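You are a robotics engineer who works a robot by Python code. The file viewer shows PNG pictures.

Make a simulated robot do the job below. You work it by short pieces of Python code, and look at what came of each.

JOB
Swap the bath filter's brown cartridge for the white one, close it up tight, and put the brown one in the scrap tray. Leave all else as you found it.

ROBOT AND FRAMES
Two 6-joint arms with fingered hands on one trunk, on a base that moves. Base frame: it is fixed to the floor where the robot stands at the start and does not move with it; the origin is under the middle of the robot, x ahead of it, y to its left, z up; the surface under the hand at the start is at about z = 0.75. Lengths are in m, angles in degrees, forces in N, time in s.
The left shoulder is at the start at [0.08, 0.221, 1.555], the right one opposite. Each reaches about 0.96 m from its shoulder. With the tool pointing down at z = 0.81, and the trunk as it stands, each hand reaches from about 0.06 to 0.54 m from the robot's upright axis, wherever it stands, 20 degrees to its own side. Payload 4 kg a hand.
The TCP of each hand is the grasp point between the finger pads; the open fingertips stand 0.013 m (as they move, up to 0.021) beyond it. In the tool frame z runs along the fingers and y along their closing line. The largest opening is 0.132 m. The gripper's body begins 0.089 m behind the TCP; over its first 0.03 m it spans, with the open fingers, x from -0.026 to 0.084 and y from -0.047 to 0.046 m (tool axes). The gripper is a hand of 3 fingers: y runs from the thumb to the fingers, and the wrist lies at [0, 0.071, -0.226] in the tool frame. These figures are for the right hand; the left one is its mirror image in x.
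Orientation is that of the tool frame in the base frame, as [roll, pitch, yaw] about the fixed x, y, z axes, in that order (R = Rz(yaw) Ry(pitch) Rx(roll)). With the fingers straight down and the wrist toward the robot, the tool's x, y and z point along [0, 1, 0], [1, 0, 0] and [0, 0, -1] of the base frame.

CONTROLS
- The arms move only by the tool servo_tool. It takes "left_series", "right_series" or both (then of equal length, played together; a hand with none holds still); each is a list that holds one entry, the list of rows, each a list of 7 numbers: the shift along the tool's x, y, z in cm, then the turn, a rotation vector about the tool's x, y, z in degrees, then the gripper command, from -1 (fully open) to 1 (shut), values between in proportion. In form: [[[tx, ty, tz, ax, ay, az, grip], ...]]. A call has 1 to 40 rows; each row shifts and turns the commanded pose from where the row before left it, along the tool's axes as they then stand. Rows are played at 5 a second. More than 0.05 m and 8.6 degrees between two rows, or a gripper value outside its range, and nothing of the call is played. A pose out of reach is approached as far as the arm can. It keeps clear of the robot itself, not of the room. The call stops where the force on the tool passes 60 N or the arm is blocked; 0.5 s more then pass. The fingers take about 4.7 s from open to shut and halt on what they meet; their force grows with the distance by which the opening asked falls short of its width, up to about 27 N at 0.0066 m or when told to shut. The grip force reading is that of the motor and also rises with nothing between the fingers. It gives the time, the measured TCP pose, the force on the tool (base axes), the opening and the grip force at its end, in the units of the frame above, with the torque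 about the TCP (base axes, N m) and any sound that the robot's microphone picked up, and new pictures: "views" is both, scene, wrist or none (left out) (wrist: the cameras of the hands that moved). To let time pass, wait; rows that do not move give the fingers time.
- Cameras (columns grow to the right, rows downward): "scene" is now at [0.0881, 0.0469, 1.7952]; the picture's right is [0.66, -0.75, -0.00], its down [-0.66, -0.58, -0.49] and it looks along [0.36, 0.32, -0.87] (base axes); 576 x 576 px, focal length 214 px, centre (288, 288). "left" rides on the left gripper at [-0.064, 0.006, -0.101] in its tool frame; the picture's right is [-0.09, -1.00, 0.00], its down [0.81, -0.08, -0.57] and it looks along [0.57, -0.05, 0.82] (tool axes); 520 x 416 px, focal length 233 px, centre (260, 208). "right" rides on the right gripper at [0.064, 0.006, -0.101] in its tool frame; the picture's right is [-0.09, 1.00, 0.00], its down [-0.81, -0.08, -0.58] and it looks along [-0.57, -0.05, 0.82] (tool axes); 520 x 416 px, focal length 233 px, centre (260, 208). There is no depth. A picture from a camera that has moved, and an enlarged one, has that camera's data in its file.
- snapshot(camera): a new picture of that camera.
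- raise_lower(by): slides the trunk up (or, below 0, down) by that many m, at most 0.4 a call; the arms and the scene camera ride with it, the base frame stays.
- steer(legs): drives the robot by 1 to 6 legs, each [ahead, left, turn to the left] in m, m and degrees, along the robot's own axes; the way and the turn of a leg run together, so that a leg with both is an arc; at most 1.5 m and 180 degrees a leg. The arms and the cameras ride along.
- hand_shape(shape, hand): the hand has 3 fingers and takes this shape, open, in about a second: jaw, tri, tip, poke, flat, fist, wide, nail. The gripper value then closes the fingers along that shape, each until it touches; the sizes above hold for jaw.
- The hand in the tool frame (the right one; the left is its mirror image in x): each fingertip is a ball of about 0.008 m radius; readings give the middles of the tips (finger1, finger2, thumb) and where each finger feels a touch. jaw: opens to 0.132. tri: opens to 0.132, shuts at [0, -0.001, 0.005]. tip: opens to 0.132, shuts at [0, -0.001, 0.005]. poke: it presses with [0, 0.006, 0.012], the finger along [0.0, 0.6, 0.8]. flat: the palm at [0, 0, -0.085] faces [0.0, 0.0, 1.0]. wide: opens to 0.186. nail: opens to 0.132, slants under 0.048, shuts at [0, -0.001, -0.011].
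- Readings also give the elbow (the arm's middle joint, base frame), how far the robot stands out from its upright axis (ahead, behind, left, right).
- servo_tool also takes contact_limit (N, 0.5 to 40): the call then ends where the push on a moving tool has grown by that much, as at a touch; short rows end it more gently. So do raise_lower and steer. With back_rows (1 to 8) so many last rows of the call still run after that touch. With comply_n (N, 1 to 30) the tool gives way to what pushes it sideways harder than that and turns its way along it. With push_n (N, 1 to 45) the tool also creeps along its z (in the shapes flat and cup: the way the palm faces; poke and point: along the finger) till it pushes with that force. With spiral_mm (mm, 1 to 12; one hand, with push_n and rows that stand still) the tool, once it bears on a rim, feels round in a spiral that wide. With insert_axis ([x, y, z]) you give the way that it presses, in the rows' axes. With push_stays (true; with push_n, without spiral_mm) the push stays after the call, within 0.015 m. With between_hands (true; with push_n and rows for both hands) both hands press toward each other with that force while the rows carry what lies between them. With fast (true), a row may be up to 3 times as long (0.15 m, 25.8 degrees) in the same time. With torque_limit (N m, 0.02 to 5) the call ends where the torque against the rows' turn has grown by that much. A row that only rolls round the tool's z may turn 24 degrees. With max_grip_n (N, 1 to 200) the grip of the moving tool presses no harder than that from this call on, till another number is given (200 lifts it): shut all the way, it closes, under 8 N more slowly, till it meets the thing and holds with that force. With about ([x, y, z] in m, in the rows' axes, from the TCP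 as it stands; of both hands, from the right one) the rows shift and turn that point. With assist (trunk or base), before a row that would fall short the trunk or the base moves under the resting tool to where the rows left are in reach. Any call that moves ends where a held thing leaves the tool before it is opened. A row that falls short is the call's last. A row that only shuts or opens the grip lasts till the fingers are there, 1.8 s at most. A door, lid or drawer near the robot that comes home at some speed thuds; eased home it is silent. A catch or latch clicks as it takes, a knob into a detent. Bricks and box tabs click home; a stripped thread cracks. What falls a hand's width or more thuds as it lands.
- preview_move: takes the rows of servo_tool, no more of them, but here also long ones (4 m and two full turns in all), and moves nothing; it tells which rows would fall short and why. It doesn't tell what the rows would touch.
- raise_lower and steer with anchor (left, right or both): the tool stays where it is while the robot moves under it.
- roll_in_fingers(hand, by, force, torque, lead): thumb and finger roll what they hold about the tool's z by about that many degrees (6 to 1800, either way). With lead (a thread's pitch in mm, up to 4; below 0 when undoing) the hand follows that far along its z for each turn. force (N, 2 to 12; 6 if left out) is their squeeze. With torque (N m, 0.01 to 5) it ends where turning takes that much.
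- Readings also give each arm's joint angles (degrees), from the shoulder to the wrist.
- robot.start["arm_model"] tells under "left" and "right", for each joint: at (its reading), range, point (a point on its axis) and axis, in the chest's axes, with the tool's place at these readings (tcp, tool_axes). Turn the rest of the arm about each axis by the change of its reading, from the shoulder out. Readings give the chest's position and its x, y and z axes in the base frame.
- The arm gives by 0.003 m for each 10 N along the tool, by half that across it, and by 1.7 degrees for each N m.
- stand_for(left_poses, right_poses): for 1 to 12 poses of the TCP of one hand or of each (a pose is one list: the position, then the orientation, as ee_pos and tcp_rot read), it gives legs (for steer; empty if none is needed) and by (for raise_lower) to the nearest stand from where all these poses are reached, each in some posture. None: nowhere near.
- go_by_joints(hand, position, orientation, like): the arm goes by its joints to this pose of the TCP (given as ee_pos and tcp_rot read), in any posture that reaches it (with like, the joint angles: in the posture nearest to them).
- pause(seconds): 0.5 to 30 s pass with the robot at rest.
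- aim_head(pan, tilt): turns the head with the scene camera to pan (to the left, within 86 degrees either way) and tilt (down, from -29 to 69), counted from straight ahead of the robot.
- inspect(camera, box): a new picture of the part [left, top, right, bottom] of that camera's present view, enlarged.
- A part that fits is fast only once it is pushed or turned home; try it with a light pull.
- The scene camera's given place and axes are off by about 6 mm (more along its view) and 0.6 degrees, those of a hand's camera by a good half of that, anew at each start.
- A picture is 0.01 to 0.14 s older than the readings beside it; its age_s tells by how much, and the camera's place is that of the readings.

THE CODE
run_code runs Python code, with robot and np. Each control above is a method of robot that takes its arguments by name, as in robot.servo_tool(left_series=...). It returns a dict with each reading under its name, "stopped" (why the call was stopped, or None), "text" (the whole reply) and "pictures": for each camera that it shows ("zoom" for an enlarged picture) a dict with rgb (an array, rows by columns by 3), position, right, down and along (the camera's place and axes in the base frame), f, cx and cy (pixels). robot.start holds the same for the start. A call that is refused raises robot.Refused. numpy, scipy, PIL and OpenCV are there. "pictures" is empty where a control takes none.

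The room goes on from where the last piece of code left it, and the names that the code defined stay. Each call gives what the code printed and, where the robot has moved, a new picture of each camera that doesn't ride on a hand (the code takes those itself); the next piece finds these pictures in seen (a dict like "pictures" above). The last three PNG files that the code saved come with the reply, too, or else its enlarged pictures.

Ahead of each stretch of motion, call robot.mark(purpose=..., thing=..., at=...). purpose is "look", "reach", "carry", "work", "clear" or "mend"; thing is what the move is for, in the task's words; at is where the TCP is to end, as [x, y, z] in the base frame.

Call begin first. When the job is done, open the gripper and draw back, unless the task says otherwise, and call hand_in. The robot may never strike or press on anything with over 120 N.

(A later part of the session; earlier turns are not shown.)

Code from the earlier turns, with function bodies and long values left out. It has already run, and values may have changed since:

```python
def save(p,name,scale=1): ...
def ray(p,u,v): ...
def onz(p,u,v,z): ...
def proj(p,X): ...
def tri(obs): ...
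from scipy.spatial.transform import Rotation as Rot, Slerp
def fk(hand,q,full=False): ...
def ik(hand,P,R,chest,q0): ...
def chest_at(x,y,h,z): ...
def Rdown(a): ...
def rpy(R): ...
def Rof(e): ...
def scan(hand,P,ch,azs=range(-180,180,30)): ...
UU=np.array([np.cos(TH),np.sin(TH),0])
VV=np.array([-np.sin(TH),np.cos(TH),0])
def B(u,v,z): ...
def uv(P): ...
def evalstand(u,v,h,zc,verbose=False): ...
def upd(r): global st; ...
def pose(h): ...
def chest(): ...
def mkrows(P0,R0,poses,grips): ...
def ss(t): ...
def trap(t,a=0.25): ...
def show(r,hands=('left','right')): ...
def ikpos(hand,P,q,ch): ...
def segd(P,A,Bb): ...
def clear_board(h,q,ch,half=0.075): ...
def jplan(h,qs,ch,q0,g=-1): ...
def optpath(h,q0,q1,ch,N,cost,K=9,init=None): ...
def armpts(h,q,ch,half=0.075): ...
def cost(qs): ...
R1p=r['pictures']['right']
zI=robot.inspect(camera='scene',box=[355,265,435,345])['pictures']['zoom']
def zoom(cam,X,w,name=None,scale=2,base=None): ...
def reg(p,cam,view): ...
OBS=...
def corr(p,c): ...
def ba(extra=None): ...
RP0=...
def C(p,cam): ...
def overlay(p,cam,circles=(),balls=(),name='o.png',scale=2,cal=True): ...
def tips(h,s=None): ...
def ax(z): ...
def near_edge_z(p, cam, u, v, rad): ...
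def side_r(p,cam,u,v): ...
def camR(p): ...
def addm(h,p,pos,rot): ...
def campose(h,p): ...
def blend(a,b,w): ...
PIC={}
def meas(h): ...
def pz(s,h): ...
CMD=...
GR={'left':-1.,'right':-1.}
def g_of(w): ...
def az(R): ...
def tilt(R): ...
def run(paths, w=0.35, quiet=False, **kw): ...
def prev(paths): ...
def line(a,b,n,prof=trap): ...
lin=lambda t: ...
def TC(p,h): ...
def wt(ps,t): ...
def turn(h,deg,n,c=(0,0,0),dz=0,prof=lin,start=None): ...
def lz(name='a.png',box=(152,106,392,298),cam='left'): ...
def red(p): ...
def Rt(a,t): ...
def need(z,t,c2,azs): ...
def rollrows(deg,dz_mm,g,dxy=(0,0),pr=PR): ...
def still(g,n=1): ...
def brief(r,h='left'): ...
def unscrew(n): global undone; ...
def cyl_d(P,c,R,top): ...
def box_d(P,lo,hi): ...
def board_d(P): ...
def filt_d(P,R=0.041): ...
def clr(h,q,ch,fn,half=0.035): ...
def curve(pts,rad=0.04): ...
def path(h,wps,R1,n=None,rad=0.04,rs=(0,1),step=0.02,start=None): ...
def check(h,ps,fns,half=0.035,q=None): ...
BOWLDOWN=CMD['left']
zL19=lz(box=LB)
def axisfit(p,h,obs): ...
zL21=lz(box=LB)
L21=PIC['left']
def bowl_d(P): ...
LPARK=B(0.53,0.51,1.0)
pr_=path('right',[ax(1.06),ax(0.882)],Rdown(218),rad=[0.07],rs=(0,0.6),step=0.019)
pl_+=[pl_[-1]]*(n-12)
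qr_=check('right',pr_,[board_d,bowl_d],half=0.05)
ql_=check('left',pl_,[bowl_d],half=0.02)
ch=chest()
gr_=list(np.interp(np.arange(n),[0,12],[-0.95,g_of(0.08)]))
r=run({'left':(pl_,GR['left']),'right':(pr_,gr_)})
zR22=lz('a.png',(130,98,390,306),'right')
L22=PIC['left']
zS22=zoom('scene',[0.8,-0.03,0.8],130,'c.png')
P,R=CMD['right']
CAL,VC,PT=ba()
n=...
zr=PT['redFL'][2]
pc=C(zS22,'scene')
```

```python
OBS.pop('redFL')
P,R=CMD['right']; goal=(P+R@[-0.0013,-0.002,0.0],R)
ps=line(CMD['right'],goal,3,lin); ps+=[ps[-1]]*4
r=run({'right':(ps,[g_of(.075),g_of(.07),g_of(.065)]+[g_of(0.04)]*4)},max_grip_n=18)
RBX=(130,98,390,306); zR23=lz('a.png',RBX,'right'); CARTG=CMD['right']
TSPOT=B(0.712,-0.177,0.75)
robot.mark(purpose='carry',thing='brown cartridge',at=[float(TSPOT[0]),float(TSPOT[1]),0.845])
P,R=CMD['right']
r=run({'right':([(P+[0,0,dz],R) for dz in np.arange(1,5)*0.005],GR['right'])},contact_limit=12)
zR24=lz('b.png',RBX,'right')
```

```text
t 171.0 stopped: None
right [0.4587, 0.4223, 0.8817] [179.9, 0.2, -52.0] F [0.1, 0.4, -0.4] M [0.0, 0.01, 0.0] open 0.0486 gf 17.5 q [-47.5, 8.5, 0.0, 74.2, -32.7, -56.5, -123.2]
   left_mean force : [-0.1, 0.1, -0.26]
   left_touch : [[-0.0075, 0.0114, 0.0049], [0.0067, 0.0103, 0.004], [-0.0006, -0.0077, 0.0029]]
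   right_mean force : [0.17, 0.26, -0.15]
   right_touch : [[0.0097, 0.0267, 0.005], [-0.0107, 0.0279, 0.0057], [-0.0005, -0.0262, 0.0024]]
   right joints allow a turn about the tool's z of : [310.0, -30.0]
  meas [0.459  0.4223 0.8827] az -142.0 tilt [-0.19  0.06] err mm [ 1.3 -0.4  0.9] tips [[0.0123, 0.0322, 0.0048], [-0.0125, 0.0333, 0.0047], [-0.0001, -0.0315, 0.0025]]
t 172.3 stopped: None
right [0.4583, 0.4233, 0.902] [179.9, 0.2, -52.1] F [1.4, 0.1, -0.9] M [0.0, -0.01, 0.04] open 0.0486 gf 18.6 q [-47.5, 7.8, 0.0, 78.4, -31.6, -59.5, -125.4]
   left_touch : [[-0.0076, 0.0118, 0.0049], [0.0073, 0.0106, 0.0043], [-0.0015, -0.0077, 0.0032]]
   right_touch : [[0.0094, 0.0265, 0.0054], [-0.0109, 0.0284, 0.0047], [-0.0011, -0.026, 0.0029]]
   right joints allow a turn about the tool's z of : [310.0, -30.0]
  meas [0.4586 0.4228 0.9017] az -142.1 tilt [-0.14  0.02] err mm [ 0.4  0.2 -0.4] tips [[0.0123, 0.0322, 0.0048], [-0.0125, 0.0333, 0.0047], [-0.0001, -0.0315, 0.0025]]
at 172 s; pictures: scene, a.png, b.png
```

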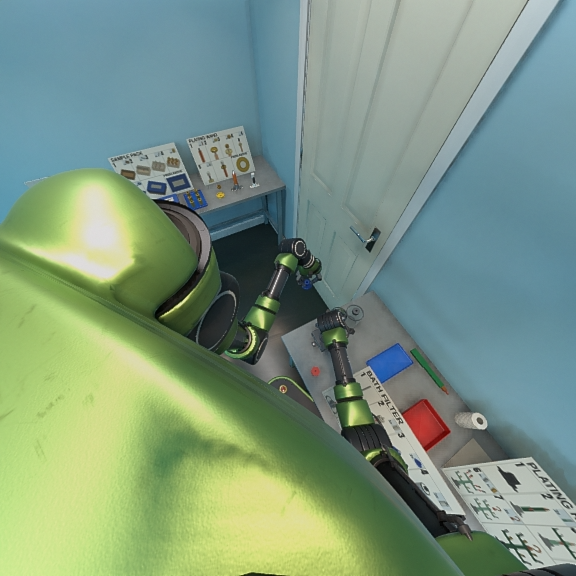

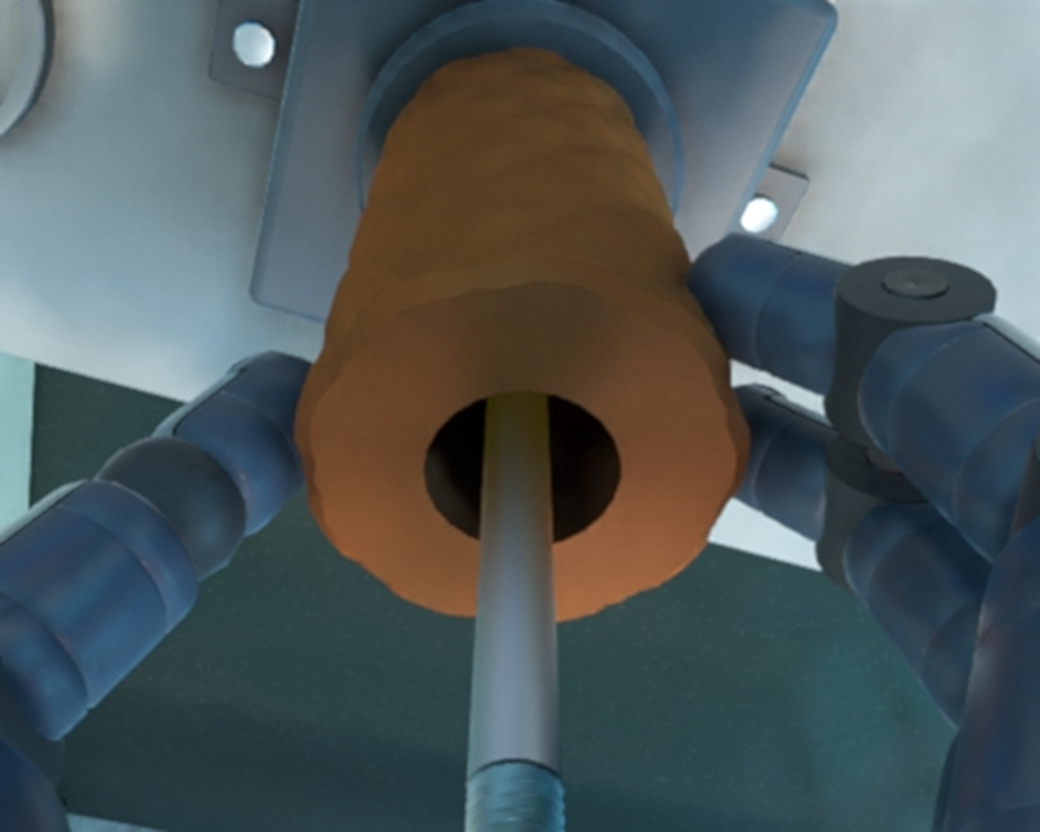

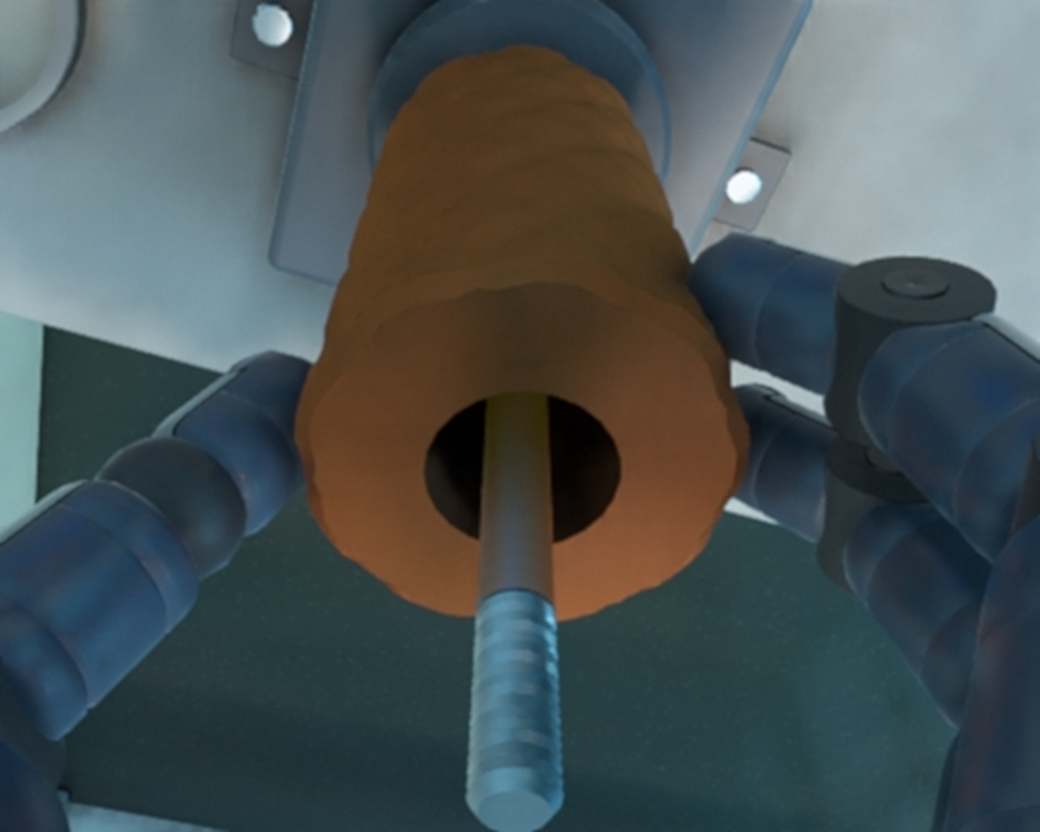

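```python
def wall_d(P): return 0.93-uv(P)[0]
def rack_d(P):
    u,v,z=uv(P); dv=max(0,v+0.315)
    return np.hypot(segd(np.array([u,z]),np.array([0.672,0.75]),np.array([0.845,1.01])),dv)
CARTUP=CMD['right']
ps=path('right',[np.r_[CMD['right'][0][:2],1.095],B(0.69,0.16,1.085),B(0.712,-0.177,1.02),np.r_[TSPOT[:2],0.858]],Rdown(122),rad=[0.033,0.1,0.09],rs=(0.2,0.85),step=0.0235)
print(len(ps)); qs=check('right',ps,[board_d,bowl_d,wall_d,rack_d],half=0.035)
print('cart-board',min(board_d(p+[0,0,dz])-0.03 for p,_ in ps for dz in (0,-.045,-.09)))
a=np.array(mkrows(*CMD['right'],ps,0)); print('max',np.linalg.norm(a[:,:3],axis=1).max(),np.linalg.norm(a[:,3:6],axis=1).max())
print(np.array([p for p,_ in ps[8:16]]))
prev({'right':(ps,GR['right'])})
```

```text
37
min (ik, obstacles.., other arm) [-0.     0.066  0.05   0.149  0.066  0.07 ] at [ 2 36  0 36 36  7] q end [ 20.  -1.   0.  81. -40. -72. -96.]
cart-board 0.10077657335966783
max 3.101276187688557 6.259987143539111
[[0.4583 0.4227 1.0378]
 [0.4587 0.4225 1.0687]
 [0.4735 0.4131 1.0918]
 [0.4997 0.3968 1.0927]
 [0.5259 0.3803 1.0912]
 [0.5522 0.3638 1.0897]
 [0.5774 0.346  1.0878]
 [0.6005 0.3255 1.0852]]
['every row is in reach']
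at 172 s; pictures: scene
```

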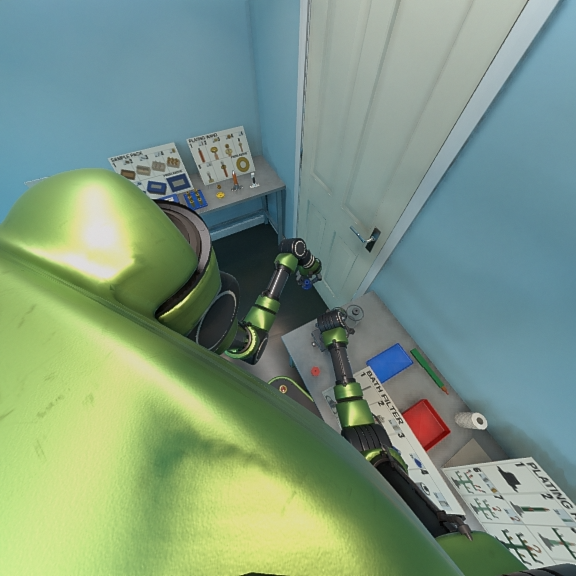

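```python
ps=path('right',[np.r_[CMD['right'][0][:2],1.108],B(0.69,0.16,1.09),B(0.712,-0.177,1.02),np.r_[TSPOT[:2],0.858]],Rdown(122),rad=[0.033,0.1,0.09],rs=(0.2,0.85),n=39)
prev({'right':(ps,GR['right'])})
r=run({'right':(ps,GR['right'])})
R25=PIC['right']; save(R25,'a.png',2)
if not r['stopped']:
    P,R=CMD['right']; r=run({'right':([(np.r_[P[:2],z],R) for z in [0.854,0.851]+list(np.arange(0.849,0.836,-0.002))],GR['right'])},contact_limit=3)
zR26=lz('b.png',RBX,'right'); zS26=zoom('scene',ax(0.86),56,'c.png')
```

```text
['every row is in reach']
t 181.0 stopped: None
right [0.7336, -0.0131, 0.8576] [-180.0, 0.3, -148.0] F [0.0, -0.9, -2.1] M [0.0, -0.03, -0.04] open 0.0486 gf 18.0 q [20.1, -1.7, 0.0, 82.2, -40.3, -71.6, -96.6]
   left_touch : [[-0.0069, 0.0115, 0.0046], [0.0071, 0.0097, 0.0039], [-0.001, -0.008, 0.0025]]
   right_touch : [[0.0099, 0.0255, 0.0053], [-0.0111, 0.0267, 0.0049], [-0.0011, -0.0262, 0.0035]]
   right joints allow a turn about the tool's z of : [100.0, -50.0]
  meas [ 0.7333 -0.0131  0.8584] az 122.0 tilt [0.23 0.14] err mm [-0.3 -0.8  0.4] tips [[0.0126, 0.0313, 0.0046], [-0.0118, 0.0321, 0.005], [-0.0004, -0.0321, 0.0037]]
t 183.3 stopped: stopped in row 9 (right hand): the force on the tool changed by as much as was asked; the commanded pose now lies on the row's line, as far along as the tool got
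right [0.7336, -0.0133, 0.8432] [-180.0, 0.2, -148.0] F [-0.6, 0.4, 0.2] M [0.0, 0.0, 0.0] open 0.0485 gf 18.1 q [20.2, -0.9, 0.0, 78.5, -41.0, -69.4, -94.7]
   left_touch : [[-0.0071, 0.0124, 0.0047], [0.0068, 0.0097, 0.0041], [-0.0013, -0.0083, 0.0029]]
   right_touch : [[0.0106, 0.0256, 0.0038], [-0.0113, 0.0269, 0.0048], [-0.0007, -0.0258, 0.0038]]
   right joints allow a turn about the tool's z of : [290.0, -60.0]
   stopped in row 9 (right hand) : the force on the tool changed by as much as was asked; the commanded pose now lies on the row's line, as far along as the tool got
  meas [ 0.7338 -0.0127  0.8423] az 122.1 tilt [0.17 0.11] err mm [ 0.4 -0.1  5.3] tips [[0.012, 0.0307, 0.0041], [-0.0118, 0.0321, 0.005], [-0.0004, -0.0321, 0.0037]]
at 183 s; pictures: scene, a.png, b.png, c.png
```

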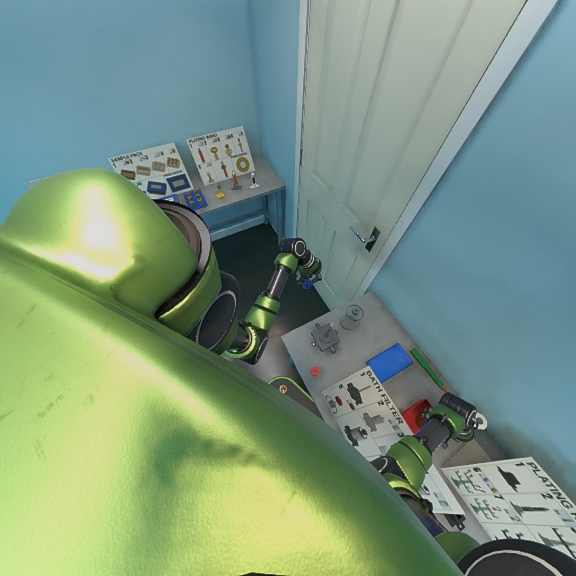

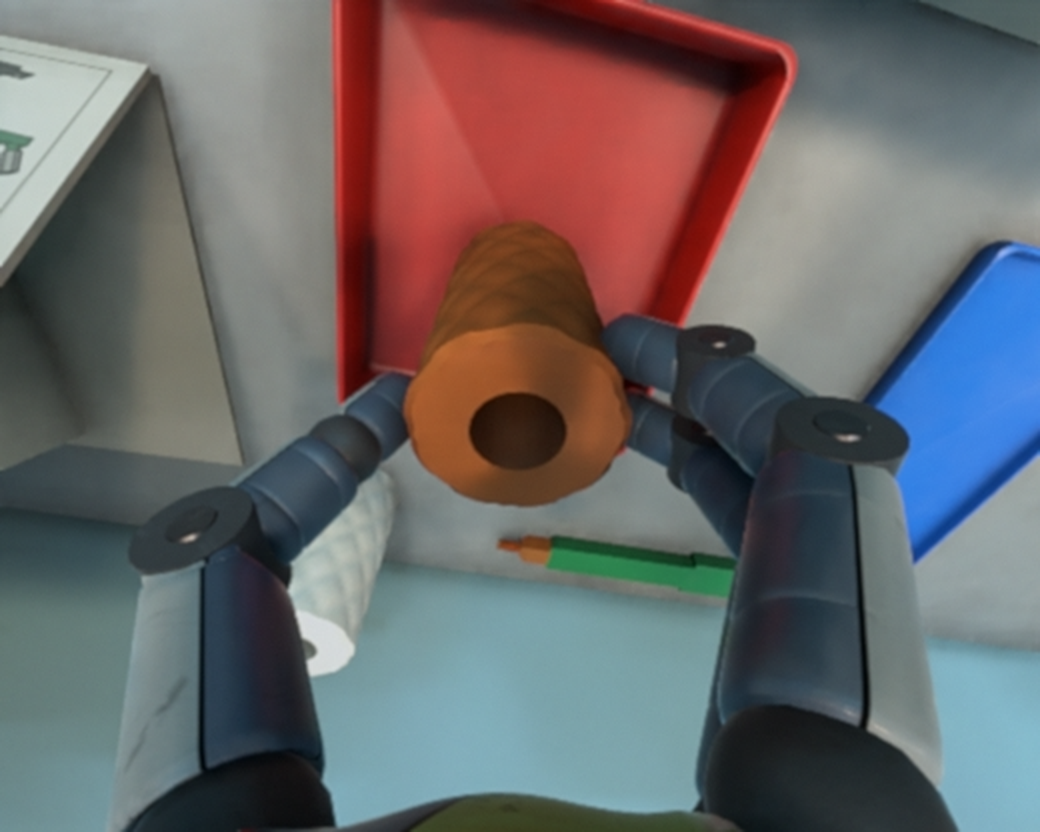

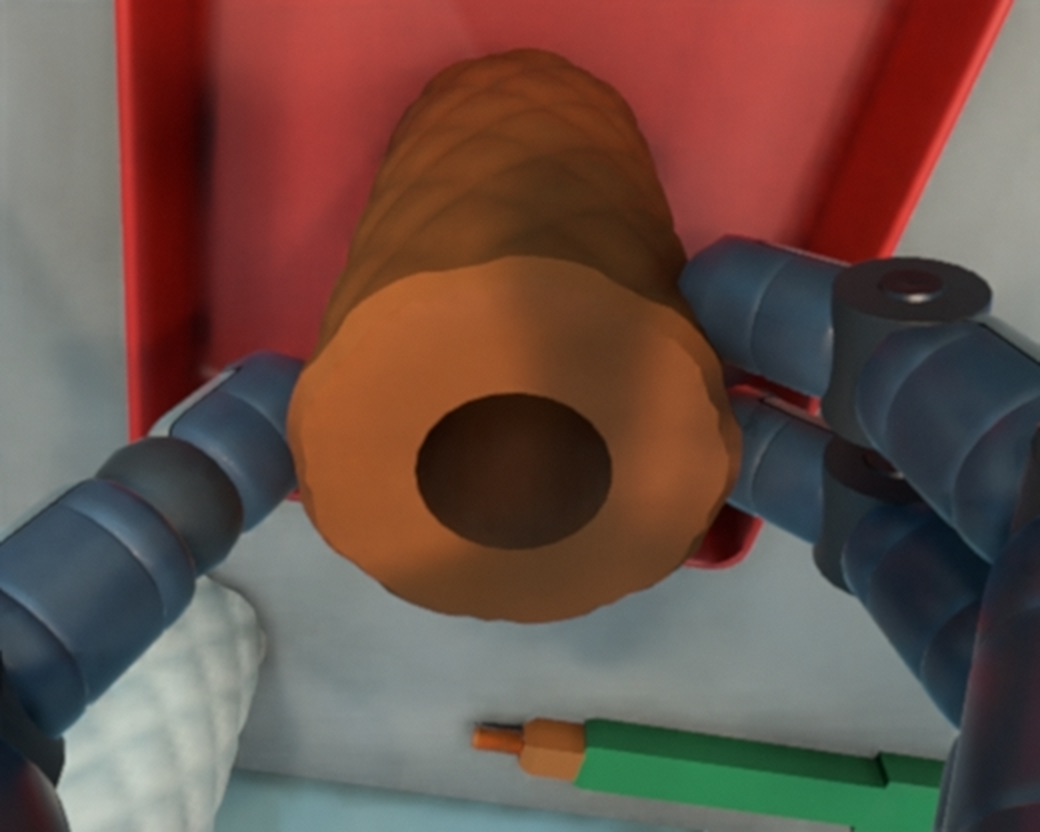

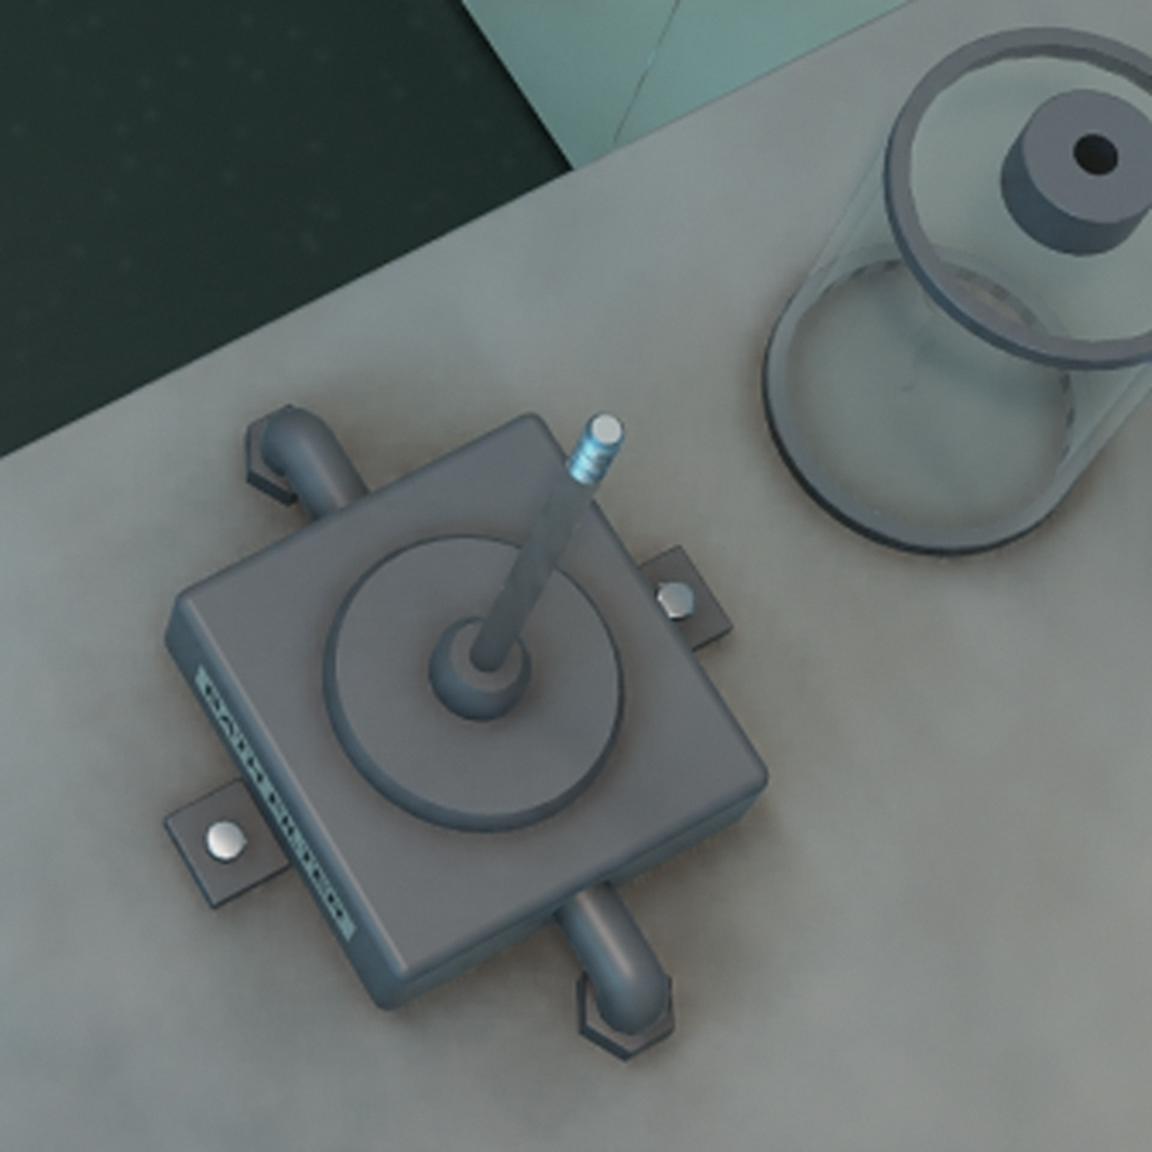

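```python
robot.mark(purpose='clear',thing='brown cartridge',at=[0.734,-0.013,0.843])
r=run({'right':([CMD['right']],g_of(0.074))},quiet=True); print(r['right_opening'])
zR27=lz('a.png',RBX,'right')
W=PT['white'].copy(); BR=CMD['right'][0].copy()
def brown_d(P): return cyl_d(P,BR,0.03,0.853)
for a_ in (115,125,135):
    ps=path('right',[np.r_[BR[:2],0.905],np.r_[W[:2],0.905],np.r_[W[:2],0.872]],Rdown(a_),rad=[0.03,0.028],rs=(0.2,0.85),step=0.018)
    qs=check('right',ps[3:]+[(np.r_[W[:2],0.84],Rdown(a_))],[board_d,wall_d,rack_d,brown_d],half=0.046)
    prev({'right':(ps+[(np.r_[W[:2],0.84],Rdown(a_))],GR['right'])})
```

```text
0.0725
min (ik, obstacles.., other arm) [-0.214  0.079 -0.014  0.03   0.03   0.319] at [11  0  9 11  0  0] q end [ 28.  42.   0.  12. -51. -52. -76.]
['every row is in reach']
min (ik, obstacles.., other arm) [-0.     0.079 -0.009  0.02   0.03   0.319] at [ 7  0  9 11  0  0] q end [ 28.  34.   0.  27. -47. -51. -90.]
['every row is in reach']
min (ik, obstacles.., other arm) [-0.     0.079 -0.004  0.01   0.03   0.319] at [ 7  0  9 10  0  0] q end [  29.   30.    0.   34.  -44.  -46. -102.]
['every row is in reach']
at 185 s; pictures: scene, a.png
```

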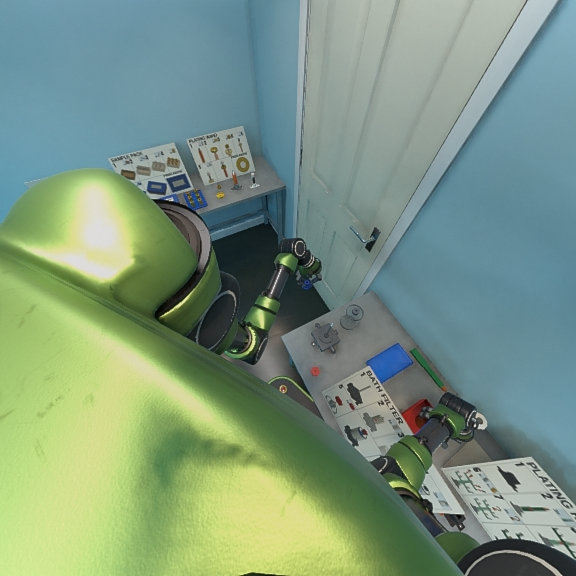

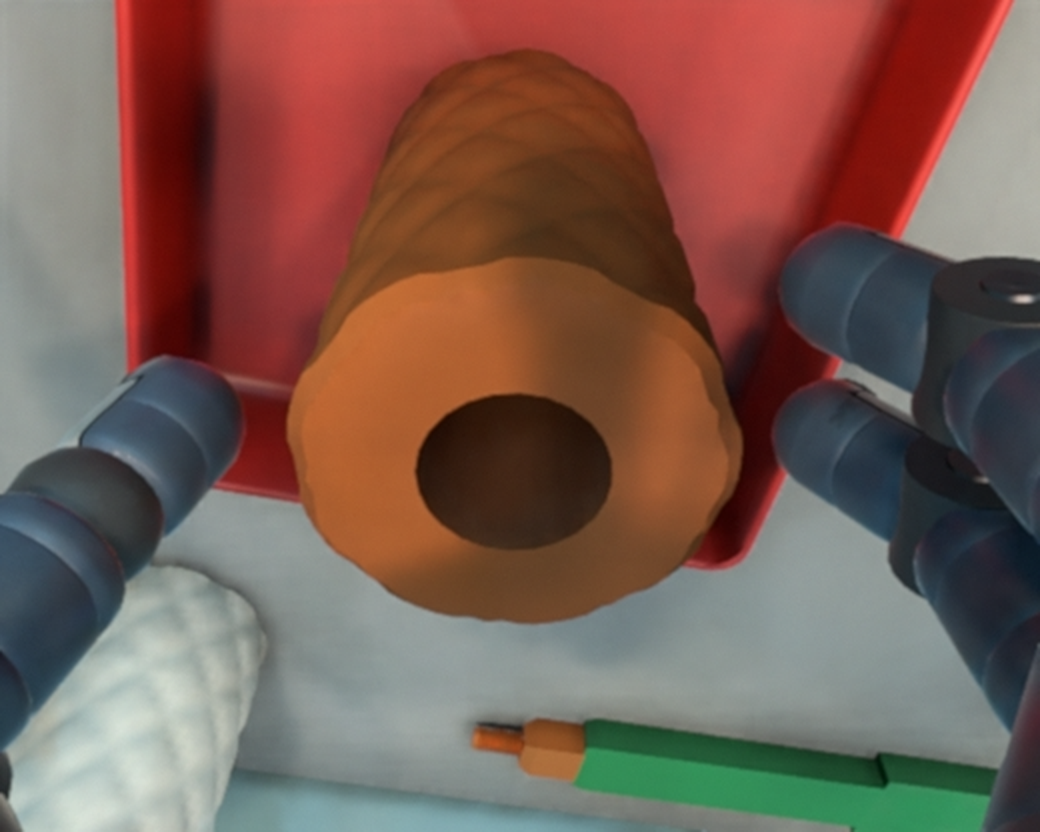

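```python
pc=C(R25,'right'); print('rack corner',uv(onz(pc,150/2,67/2,0.755)),uv(onz(pc,158/2,76/2,0.751)),uv(onz(pc,243/2,464/2,0.751)),'wall',uv(onz(pc,385/2,564/2,0.75)),uv(onz(pc,1030/2,649/2,0.75)))
print('white',tri([(pc,297/2,648/2),(C(zS22,'scene'),425,270.5),(C(L22,'left'),507,358.5)]))
def Rl(a,t): return Rdown(a)@Rot.from_euler('y',-t,degrees=True).as_matrix()
print(Rl(110,15))
for a_,t_ in ((105,15),(110,12),(110,15),(115,15)):
    ps=path('right',[np.r_[BR[:2],0.905],np.r_[W[:2],0.905],np.r_[W[:2],0.872]],Rl(a_,t_),rad=[0.03,0.028],rs=(0.15,0.75),step=0.018)
    qs=check('right',ps[3:]+[(np.r_[W[:2],0.84],Rl(a_,t_))],[board_d,wall_d,rack_d,brown_d],half=0.046)
for a_ in (205,218,230):
    qs=check('right',[(ax(z),Rl(a_,15)) for z in (1.1,1.0,0.88)],[board_d,bowl_d],half=0.046,q=np.array([-48,9,0,100,-33,-80,-130.]))
```

```text
rack corner [ 0.6694 -0.3214  0.755 ] [ 0.6721 -0.3217  0.751 ] [ 0.8618 -0.3111  0.751 ] wall [ 0.9388 -0.2224  0.75  ] [0.925  0.3206 0.75  ]
white (array([ 0.9017, -0.042 ,  0.8516]), [0.0021, 0.0017, 0.0008])
[[-0.9077 -0.342   0.2432]
 [-0.3304  0.9397  0.0885]
 [-0.2588  0.     -0.9659]]
min (ik, obstacles.., other arm) [-0.     0.077  0.02   0.023  0.03   0.319] at [10  0  9  5  0  0] q end [ 28.  24.   0.  43. -47. -56. -69.]
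min (ik, obstacles.., other arm) [-0.     0.078  0.014  0.025  0.03   0.319] at [7 0 9 4 0 0] q end [ 29.  25.   0.  41. -46. -55. -75.]
min (ik, obstacles.., other arm) [-0.     0.077  0.021  0.025  0.03   0.319] at [10  0  9  6  0  0] q end [ 29.  23.   0.  45. -46. -53. -74.]
min (ik, obstacles.., other arm) [-0.     0.077  0.022  0.023  0.03   0.319] at [10  0  9  8  0  0] q end [ 30.  22.   0.  46. -45. -50. -79.]
min (ik, obstacles.., other arm) [-0.     0.087  0.034  0.102] at [2 2 2 1] q end [ -44.    3.    0.   79.  -32.  -51. -106.]
min (ik, obstacles.., other arm) [-0.     0.09   0.037  0.104] at [2 2 2 1] q end [ -41.    3.    0.   79.  -21.  -44. -126.]
min (ik, obstacles.., other arm) [-0.     0.08   0.045  0.107] at [0 2 2 1] q end [ -39.    4.    0.   78.   -7.  -40. -147.]
at 185 s; pictures: none, as the robot has not moved
```

```python
W=np.array([0.903,-0.043,0.85])
robot.mark(purpose='reach',thing='white cartridge',at=[0.903,-0.043,0.84])
ps=path('right',[np.r_[BR[:2],0.908],np.r_[W[:2],0.908],np.r_[W[:2],0.872]],Rl(110,15),rad=[0.03,0.028],rs=(0.15,0.75),step=0.017)
prev({'right':(ps,GR['right'])})
r=run({'right':(ps,GR['right'])}); print(r['chest position'])
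R28=PIC['right']; save(R28,'a.png',2); zR28=lz('b.png',RBX,'right'); zL28=lz('c.png',(400,310,520,406),'left')
```

```text
['every row is in reach']
t 188.1 stopped: None
right [0.9037, -0.0417, 0.8719] [-179.7, 14.9, -160.1] F [0.9, -0.5, 0.3] M [0.02, 0.03, 0.01] open 0.0725 gf 0.0 q [29.0, 18.7, 0.0, 56.9, -42.9, -58.9, -80.7]
   left_touch : [[-0.0074, 0.0111, 0.0048], [0.0065, 0.0104, 0.0039], [-0.0012, -0.0079, 0.0035]]
   right joints allow a turn about the tool's z of : [100.0, -50.0]
  meas [ 0.9039 -0.0414  0.8716] az 109.9 tilt [13.94  4.74] err mm [ 0.9  1.6 -0.4] tips [[0.0124, 0.0438, 0.0049], [-0.0119, 0.045, 0.0051], [-0.0001, -0.0466, 0.0043]]
[0.158, 0.0877, 1.5545]
at 188 s; pictures: scene, a.png, b.png, c.png
```

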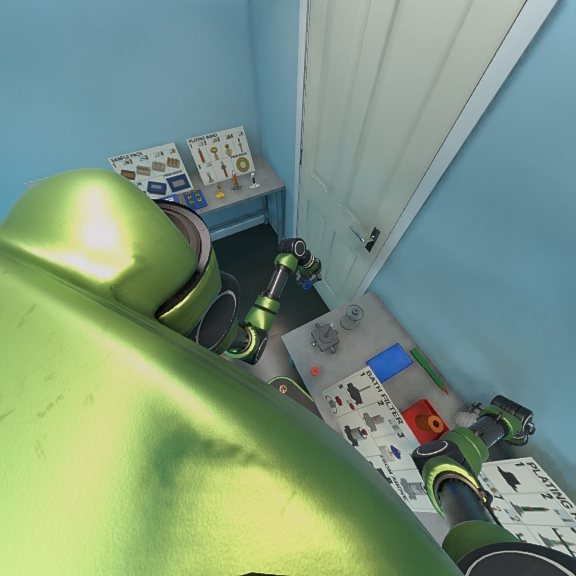

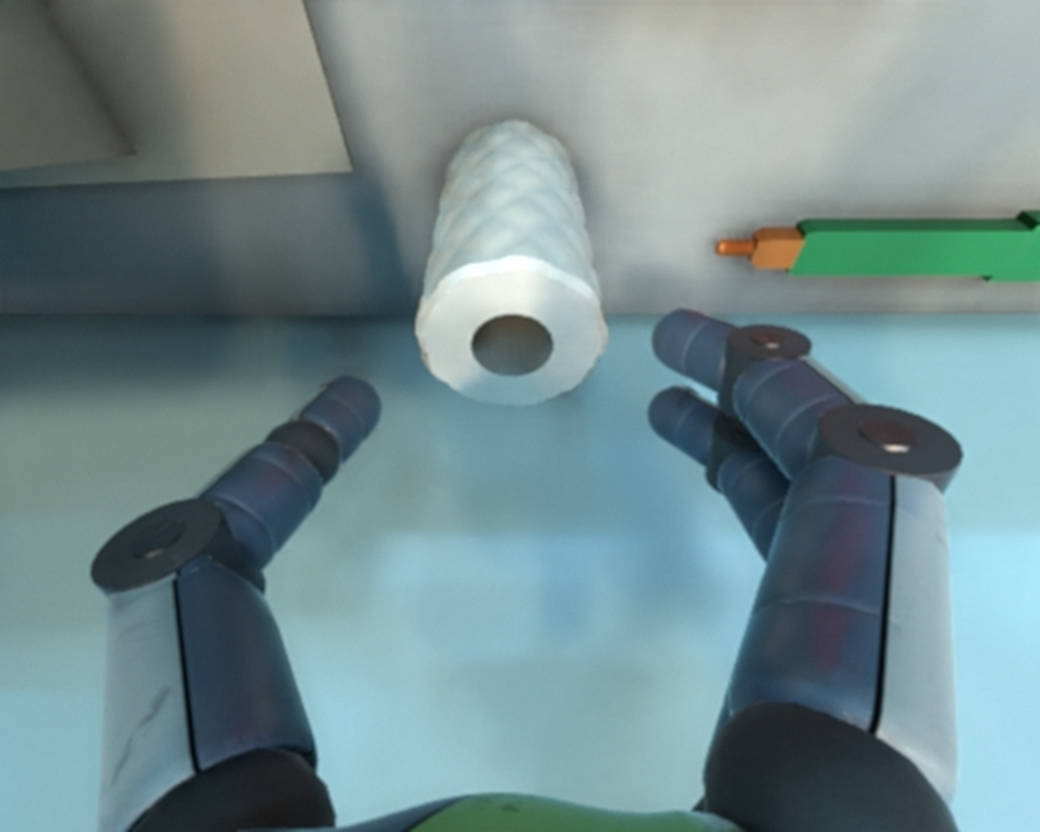

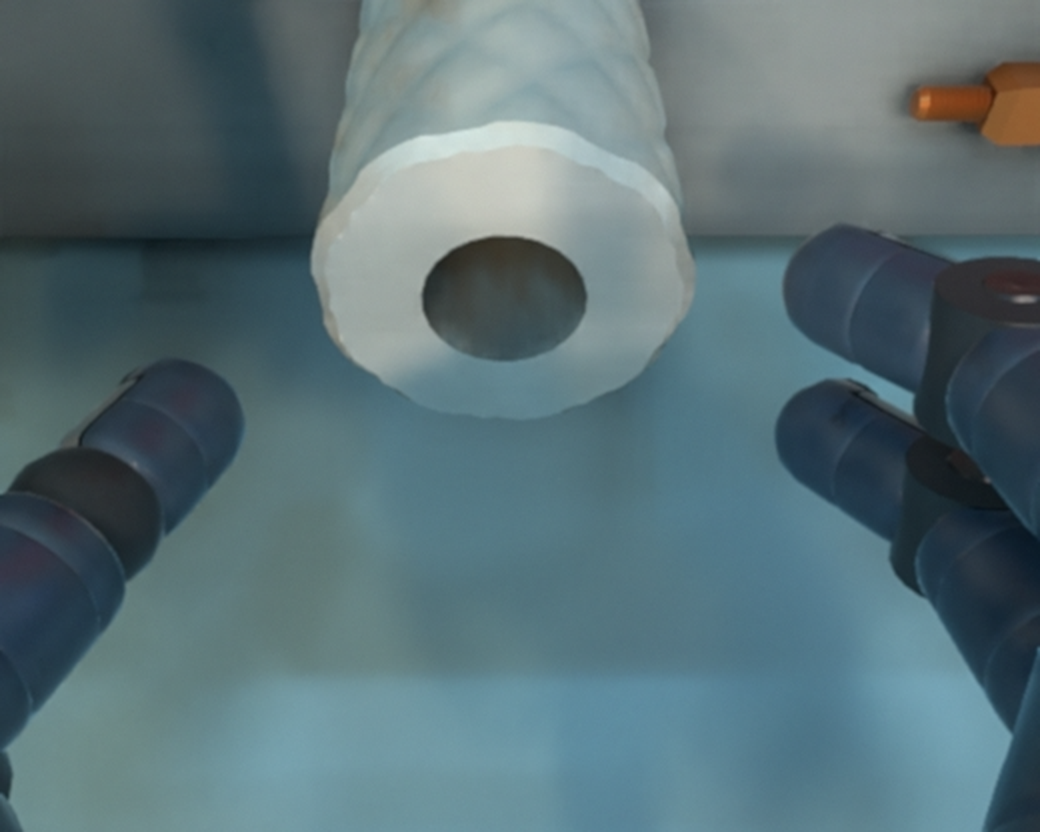

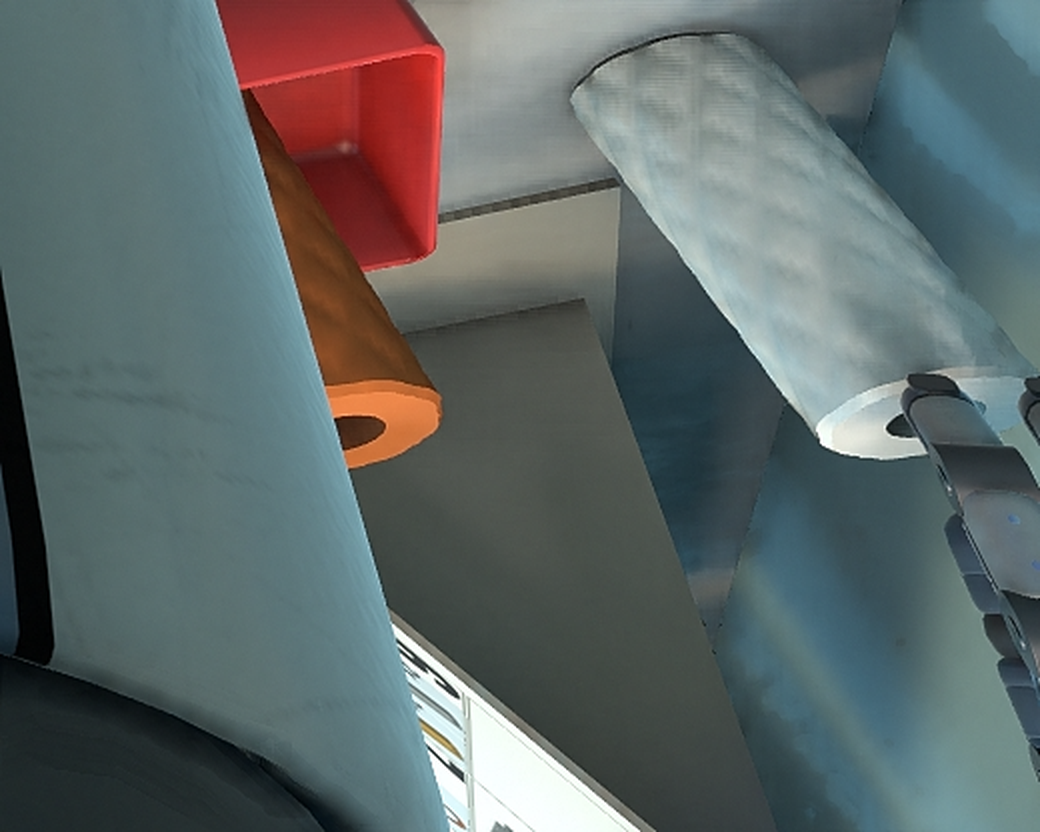

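```python
pc=TC(zR26,'right'); e=[onz(pc,u/2,v/2,-0.009) for u,v in ((416,471),(612,471),(515,393),(513,549))]; RH=(np.linalg.norm(e[0]-e[1])+np.linalg.norm(e[2]-e[3]))/4; print('bore r',RH)
def WC(p,h,ps):
    c=TC(p,h); P,R=ps; return {**c,'position':P+R@c['position'],'right':R@c['right'],'down':R@c['down'],'along':R@c['along']}
pc=WC(zR28,'right',CMD['right'])
for z in (0.848,0.85,0.852):
    e=[onz(pc,u/2,v/2,z) for u,v in ((422,298),(587,298),(505,236),(504,360))]; print(z,np.linalg.norm(e[0]-e[1])/2,np.linalg.norm(e[2]-e[3])/2,(e[2]+e[3])/2)
e=[onz(pc,u/2,v/2,0.8505) for u,v in ((505,236),(504,360))]; Wc=(e[0]+e[1])/2
R=Rl(110,15); goal=(np.r_[Wc[:2],0.8355]-R@[0,0.001,0.0045],R); print(goal[0])
ps=line(CMD['right'],goal,6); ps+=[ps[-1]]*4
r=run({'right':(ps,[GR['right']]*4+[g_of(.07),g_of(.066)]+[g_of(0.04)]*4)},max_grip_n=20)
zR29=lz('a.png',RBX,'right')
```

```text
bore r 0.012172584378072789
0.848 0.012174119658940606 0.012092679133545363 [ 0.9042 -0.0429  0.848 ]
0.85 0.011940834393348145 0.011860954463308348 [ 0.9025 -0.0434  0.85  ]
0.852 0.011707549127755684 0.011629229793071388 [ 0.9008 -0.0438  0.852 ]
[ 0.9013 -0.0448  0.8398]
t 191.9 stopped: None
right [0.9031, -0.0446, 0.8391] [179.8, 15.0, -160.3] F [-0.6, -0.5, -0.4] M [0.02, -0.03, -0.02] open 0.0484 gf 19.9 q [29.4, 21.2, 0.0, 47.4, -45.6, -53.4, -75.2]
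   left_mean force : [0.09, 0.02, -0.09]
   left_touch : [[-0.0068, 0.0109, 0.0036], [0.0071, 0.01, 0.004], [-0.0008, -0.0082, 0.0031]]
   right_mean force : [0.11, -0.1, -0.1]
   right_touch : [[0.0086, 0.0267, 0.0039], [-0.0091, 0.0275, 0.0035], [0.0003, -0.0256, 0.003]]
   right joints allow a turn about the tool's z of : [50.0, -50.0]
  meas [ 0.9019 -0.0447  0.8388] az 109.8 tilt [13.91  5.15] err mm [ 0.5  0.1 -1. ] tips [[0.0116, 0.0323, 0.0055], [-0.0126, 0.0331, 0.0051], [0.0002, -0.031, 0.0027]]
at 192 s; pictures: scene, a.png
```

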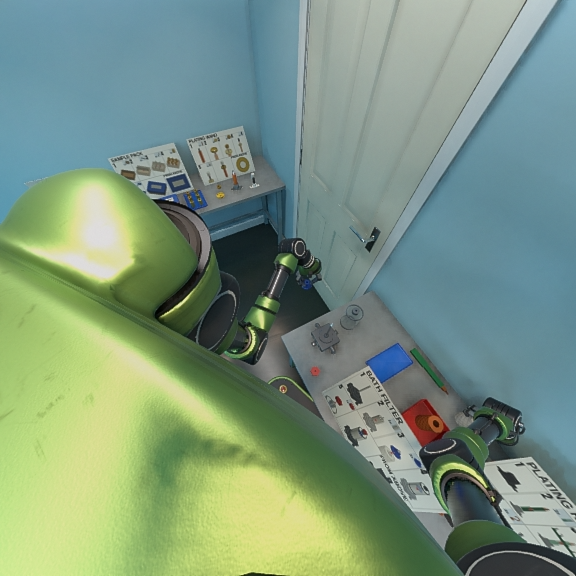

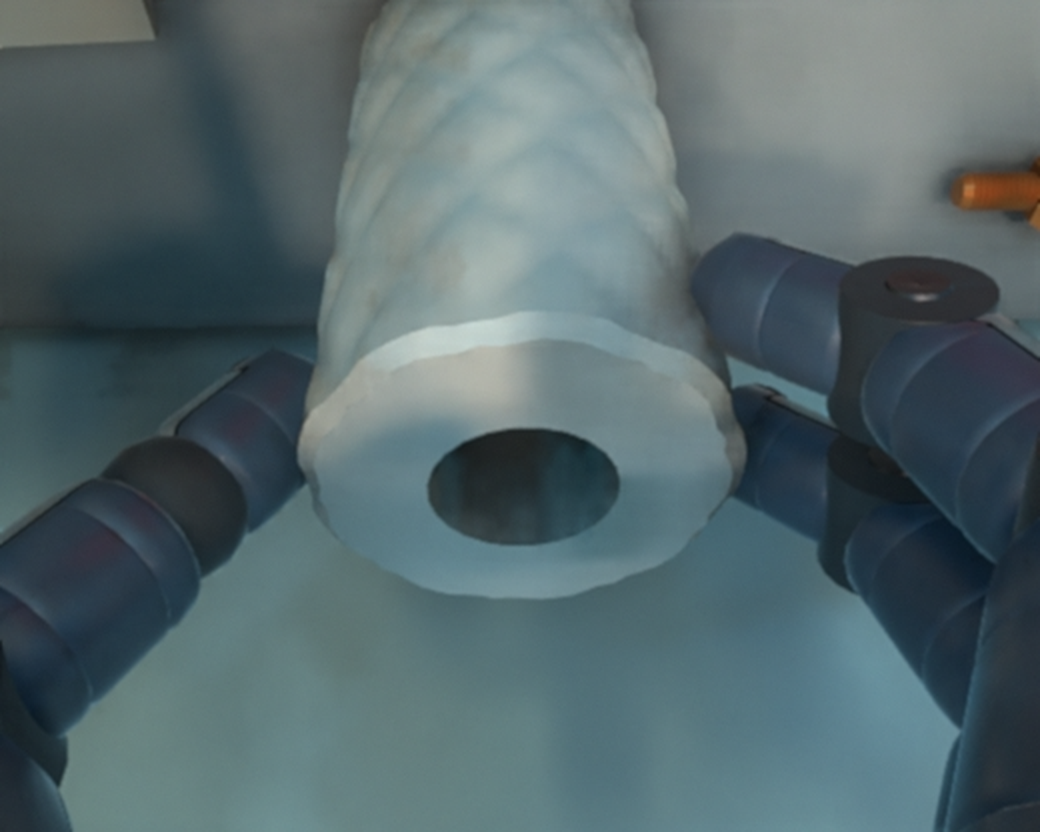

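```python
WG=CMD['right']; R29=PIC['right']; P,R=WG
pc=WC(zR29,'right',WG); e=[onz(pc,u/2,v/2,0.8495) for u,v in ((526,428),(522,546),(428,488),(620,486))]; print(np.linalg.norm(e[0]-e[1])/2,np.linalg.norm(e[2]-e[3])/2)
WT=R.T@((e[0]+e[1])/2-P); WA=R.T@np.array([0,0,-1.]); print('top in tool',WT,'axis',WA)
AXR=np.array([0.4571,0.4223]); RF=Rot.from_euler('z',218-az(R),degrees=True).as_matrix()@R
PF=np.r_[AXR-(RF@WT)[:2],1.06]
robot.mark(purpose='carry',thing='white cartridge',at=[float(PF[0]),float(PF[1]),0.88])
ps=path('right',[np.r_[P[:2],0.99]-UU*0.012+VV*0.005,B(0.72,0.15,1.09),np.r_[PF[:2],1.10],PF],RF,rad=[0.08,0.12,0.03],rs=(0.25,0.92),n=36)
qs=check('right',ps,[board_d,wall_d,rack_d,brown_d,bowl_d],half=0.035)
print('cart-board',min(board_d(p+[0,0,dz])-0.03 for p,_ in ps for dz in (0,-.045,-.09)),'cart-brown',min(brown_d(p+[0,0,-.09])-0.03 for p,_ in ps))
t=robot.preview_move(right_series=[mkrows(*CMD['right'],ps,GR['right'])])['text'].split('\n')[0]; print(t)
if t.startswith('every row'):
    r=run({'right':(ps,GR['right'])})
    R30=PIC['right']; zR30=lz('a.png',(130,30,390,238),'right'); zL30=zoom('left',ax(0.99),130,'b.png'); zR30b=lz('c.png',RBX,'right')
```

```text
0.012326687117852533 0.012046049069645084
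top in tool [-0.0051  0.0012 -0.009 ] axis [ 0.2589 -0.0009  0.9659]
min (ik, obstacles.., other arm) [-0.     0.105  0.025  0.015  0.08   0.171  0.118] at [ 1  3  0  7  0 35 35] q end [ -41.    4.    0.  109.  -15.  -73. -137.]
cart-board 0.11187783941909957 cart-brown 0.08070612223504754
every row is in reach
t 200.3 stopped: None
right [0.4591, 0.4203, 1.0588] [179.8, 15.0, -52.1] F [0.5, -0.6, -1.5] M [0.01, 0.02, 0.01] open 0.048 gf 20.0 q [-41.2, 3.0, 0.0, 109.5, -14.7, -72.9, -136.8]
   left_touch : [[-0.0074, 0.0122, 0.0052], [0.0068, 0.0107, 0.005], [-0.0008, -0.0067, 0.0033]]
   right_touch : [[0.0092, 0.0263, 0.0043], [-0.0091, 0.0279, 0.0038], [-0.001, -0.0265, 0.0041]]
   right joints allow a turn about the tool's z of : [70.0, -30.0]
  meas [0.4594 0.4208 1.059 ] az -142.0 tilt [-9.34 11.49] err mm [-0.2 -0.2 -1. ] tips [[0.0116, 0.0323, 0.0055], [-0.0126, 0.0331, 0.0051], [0.0004, -0.0318, 0.004]]
at 200 s; pictures: scene, a.png, b.png, c.png
```

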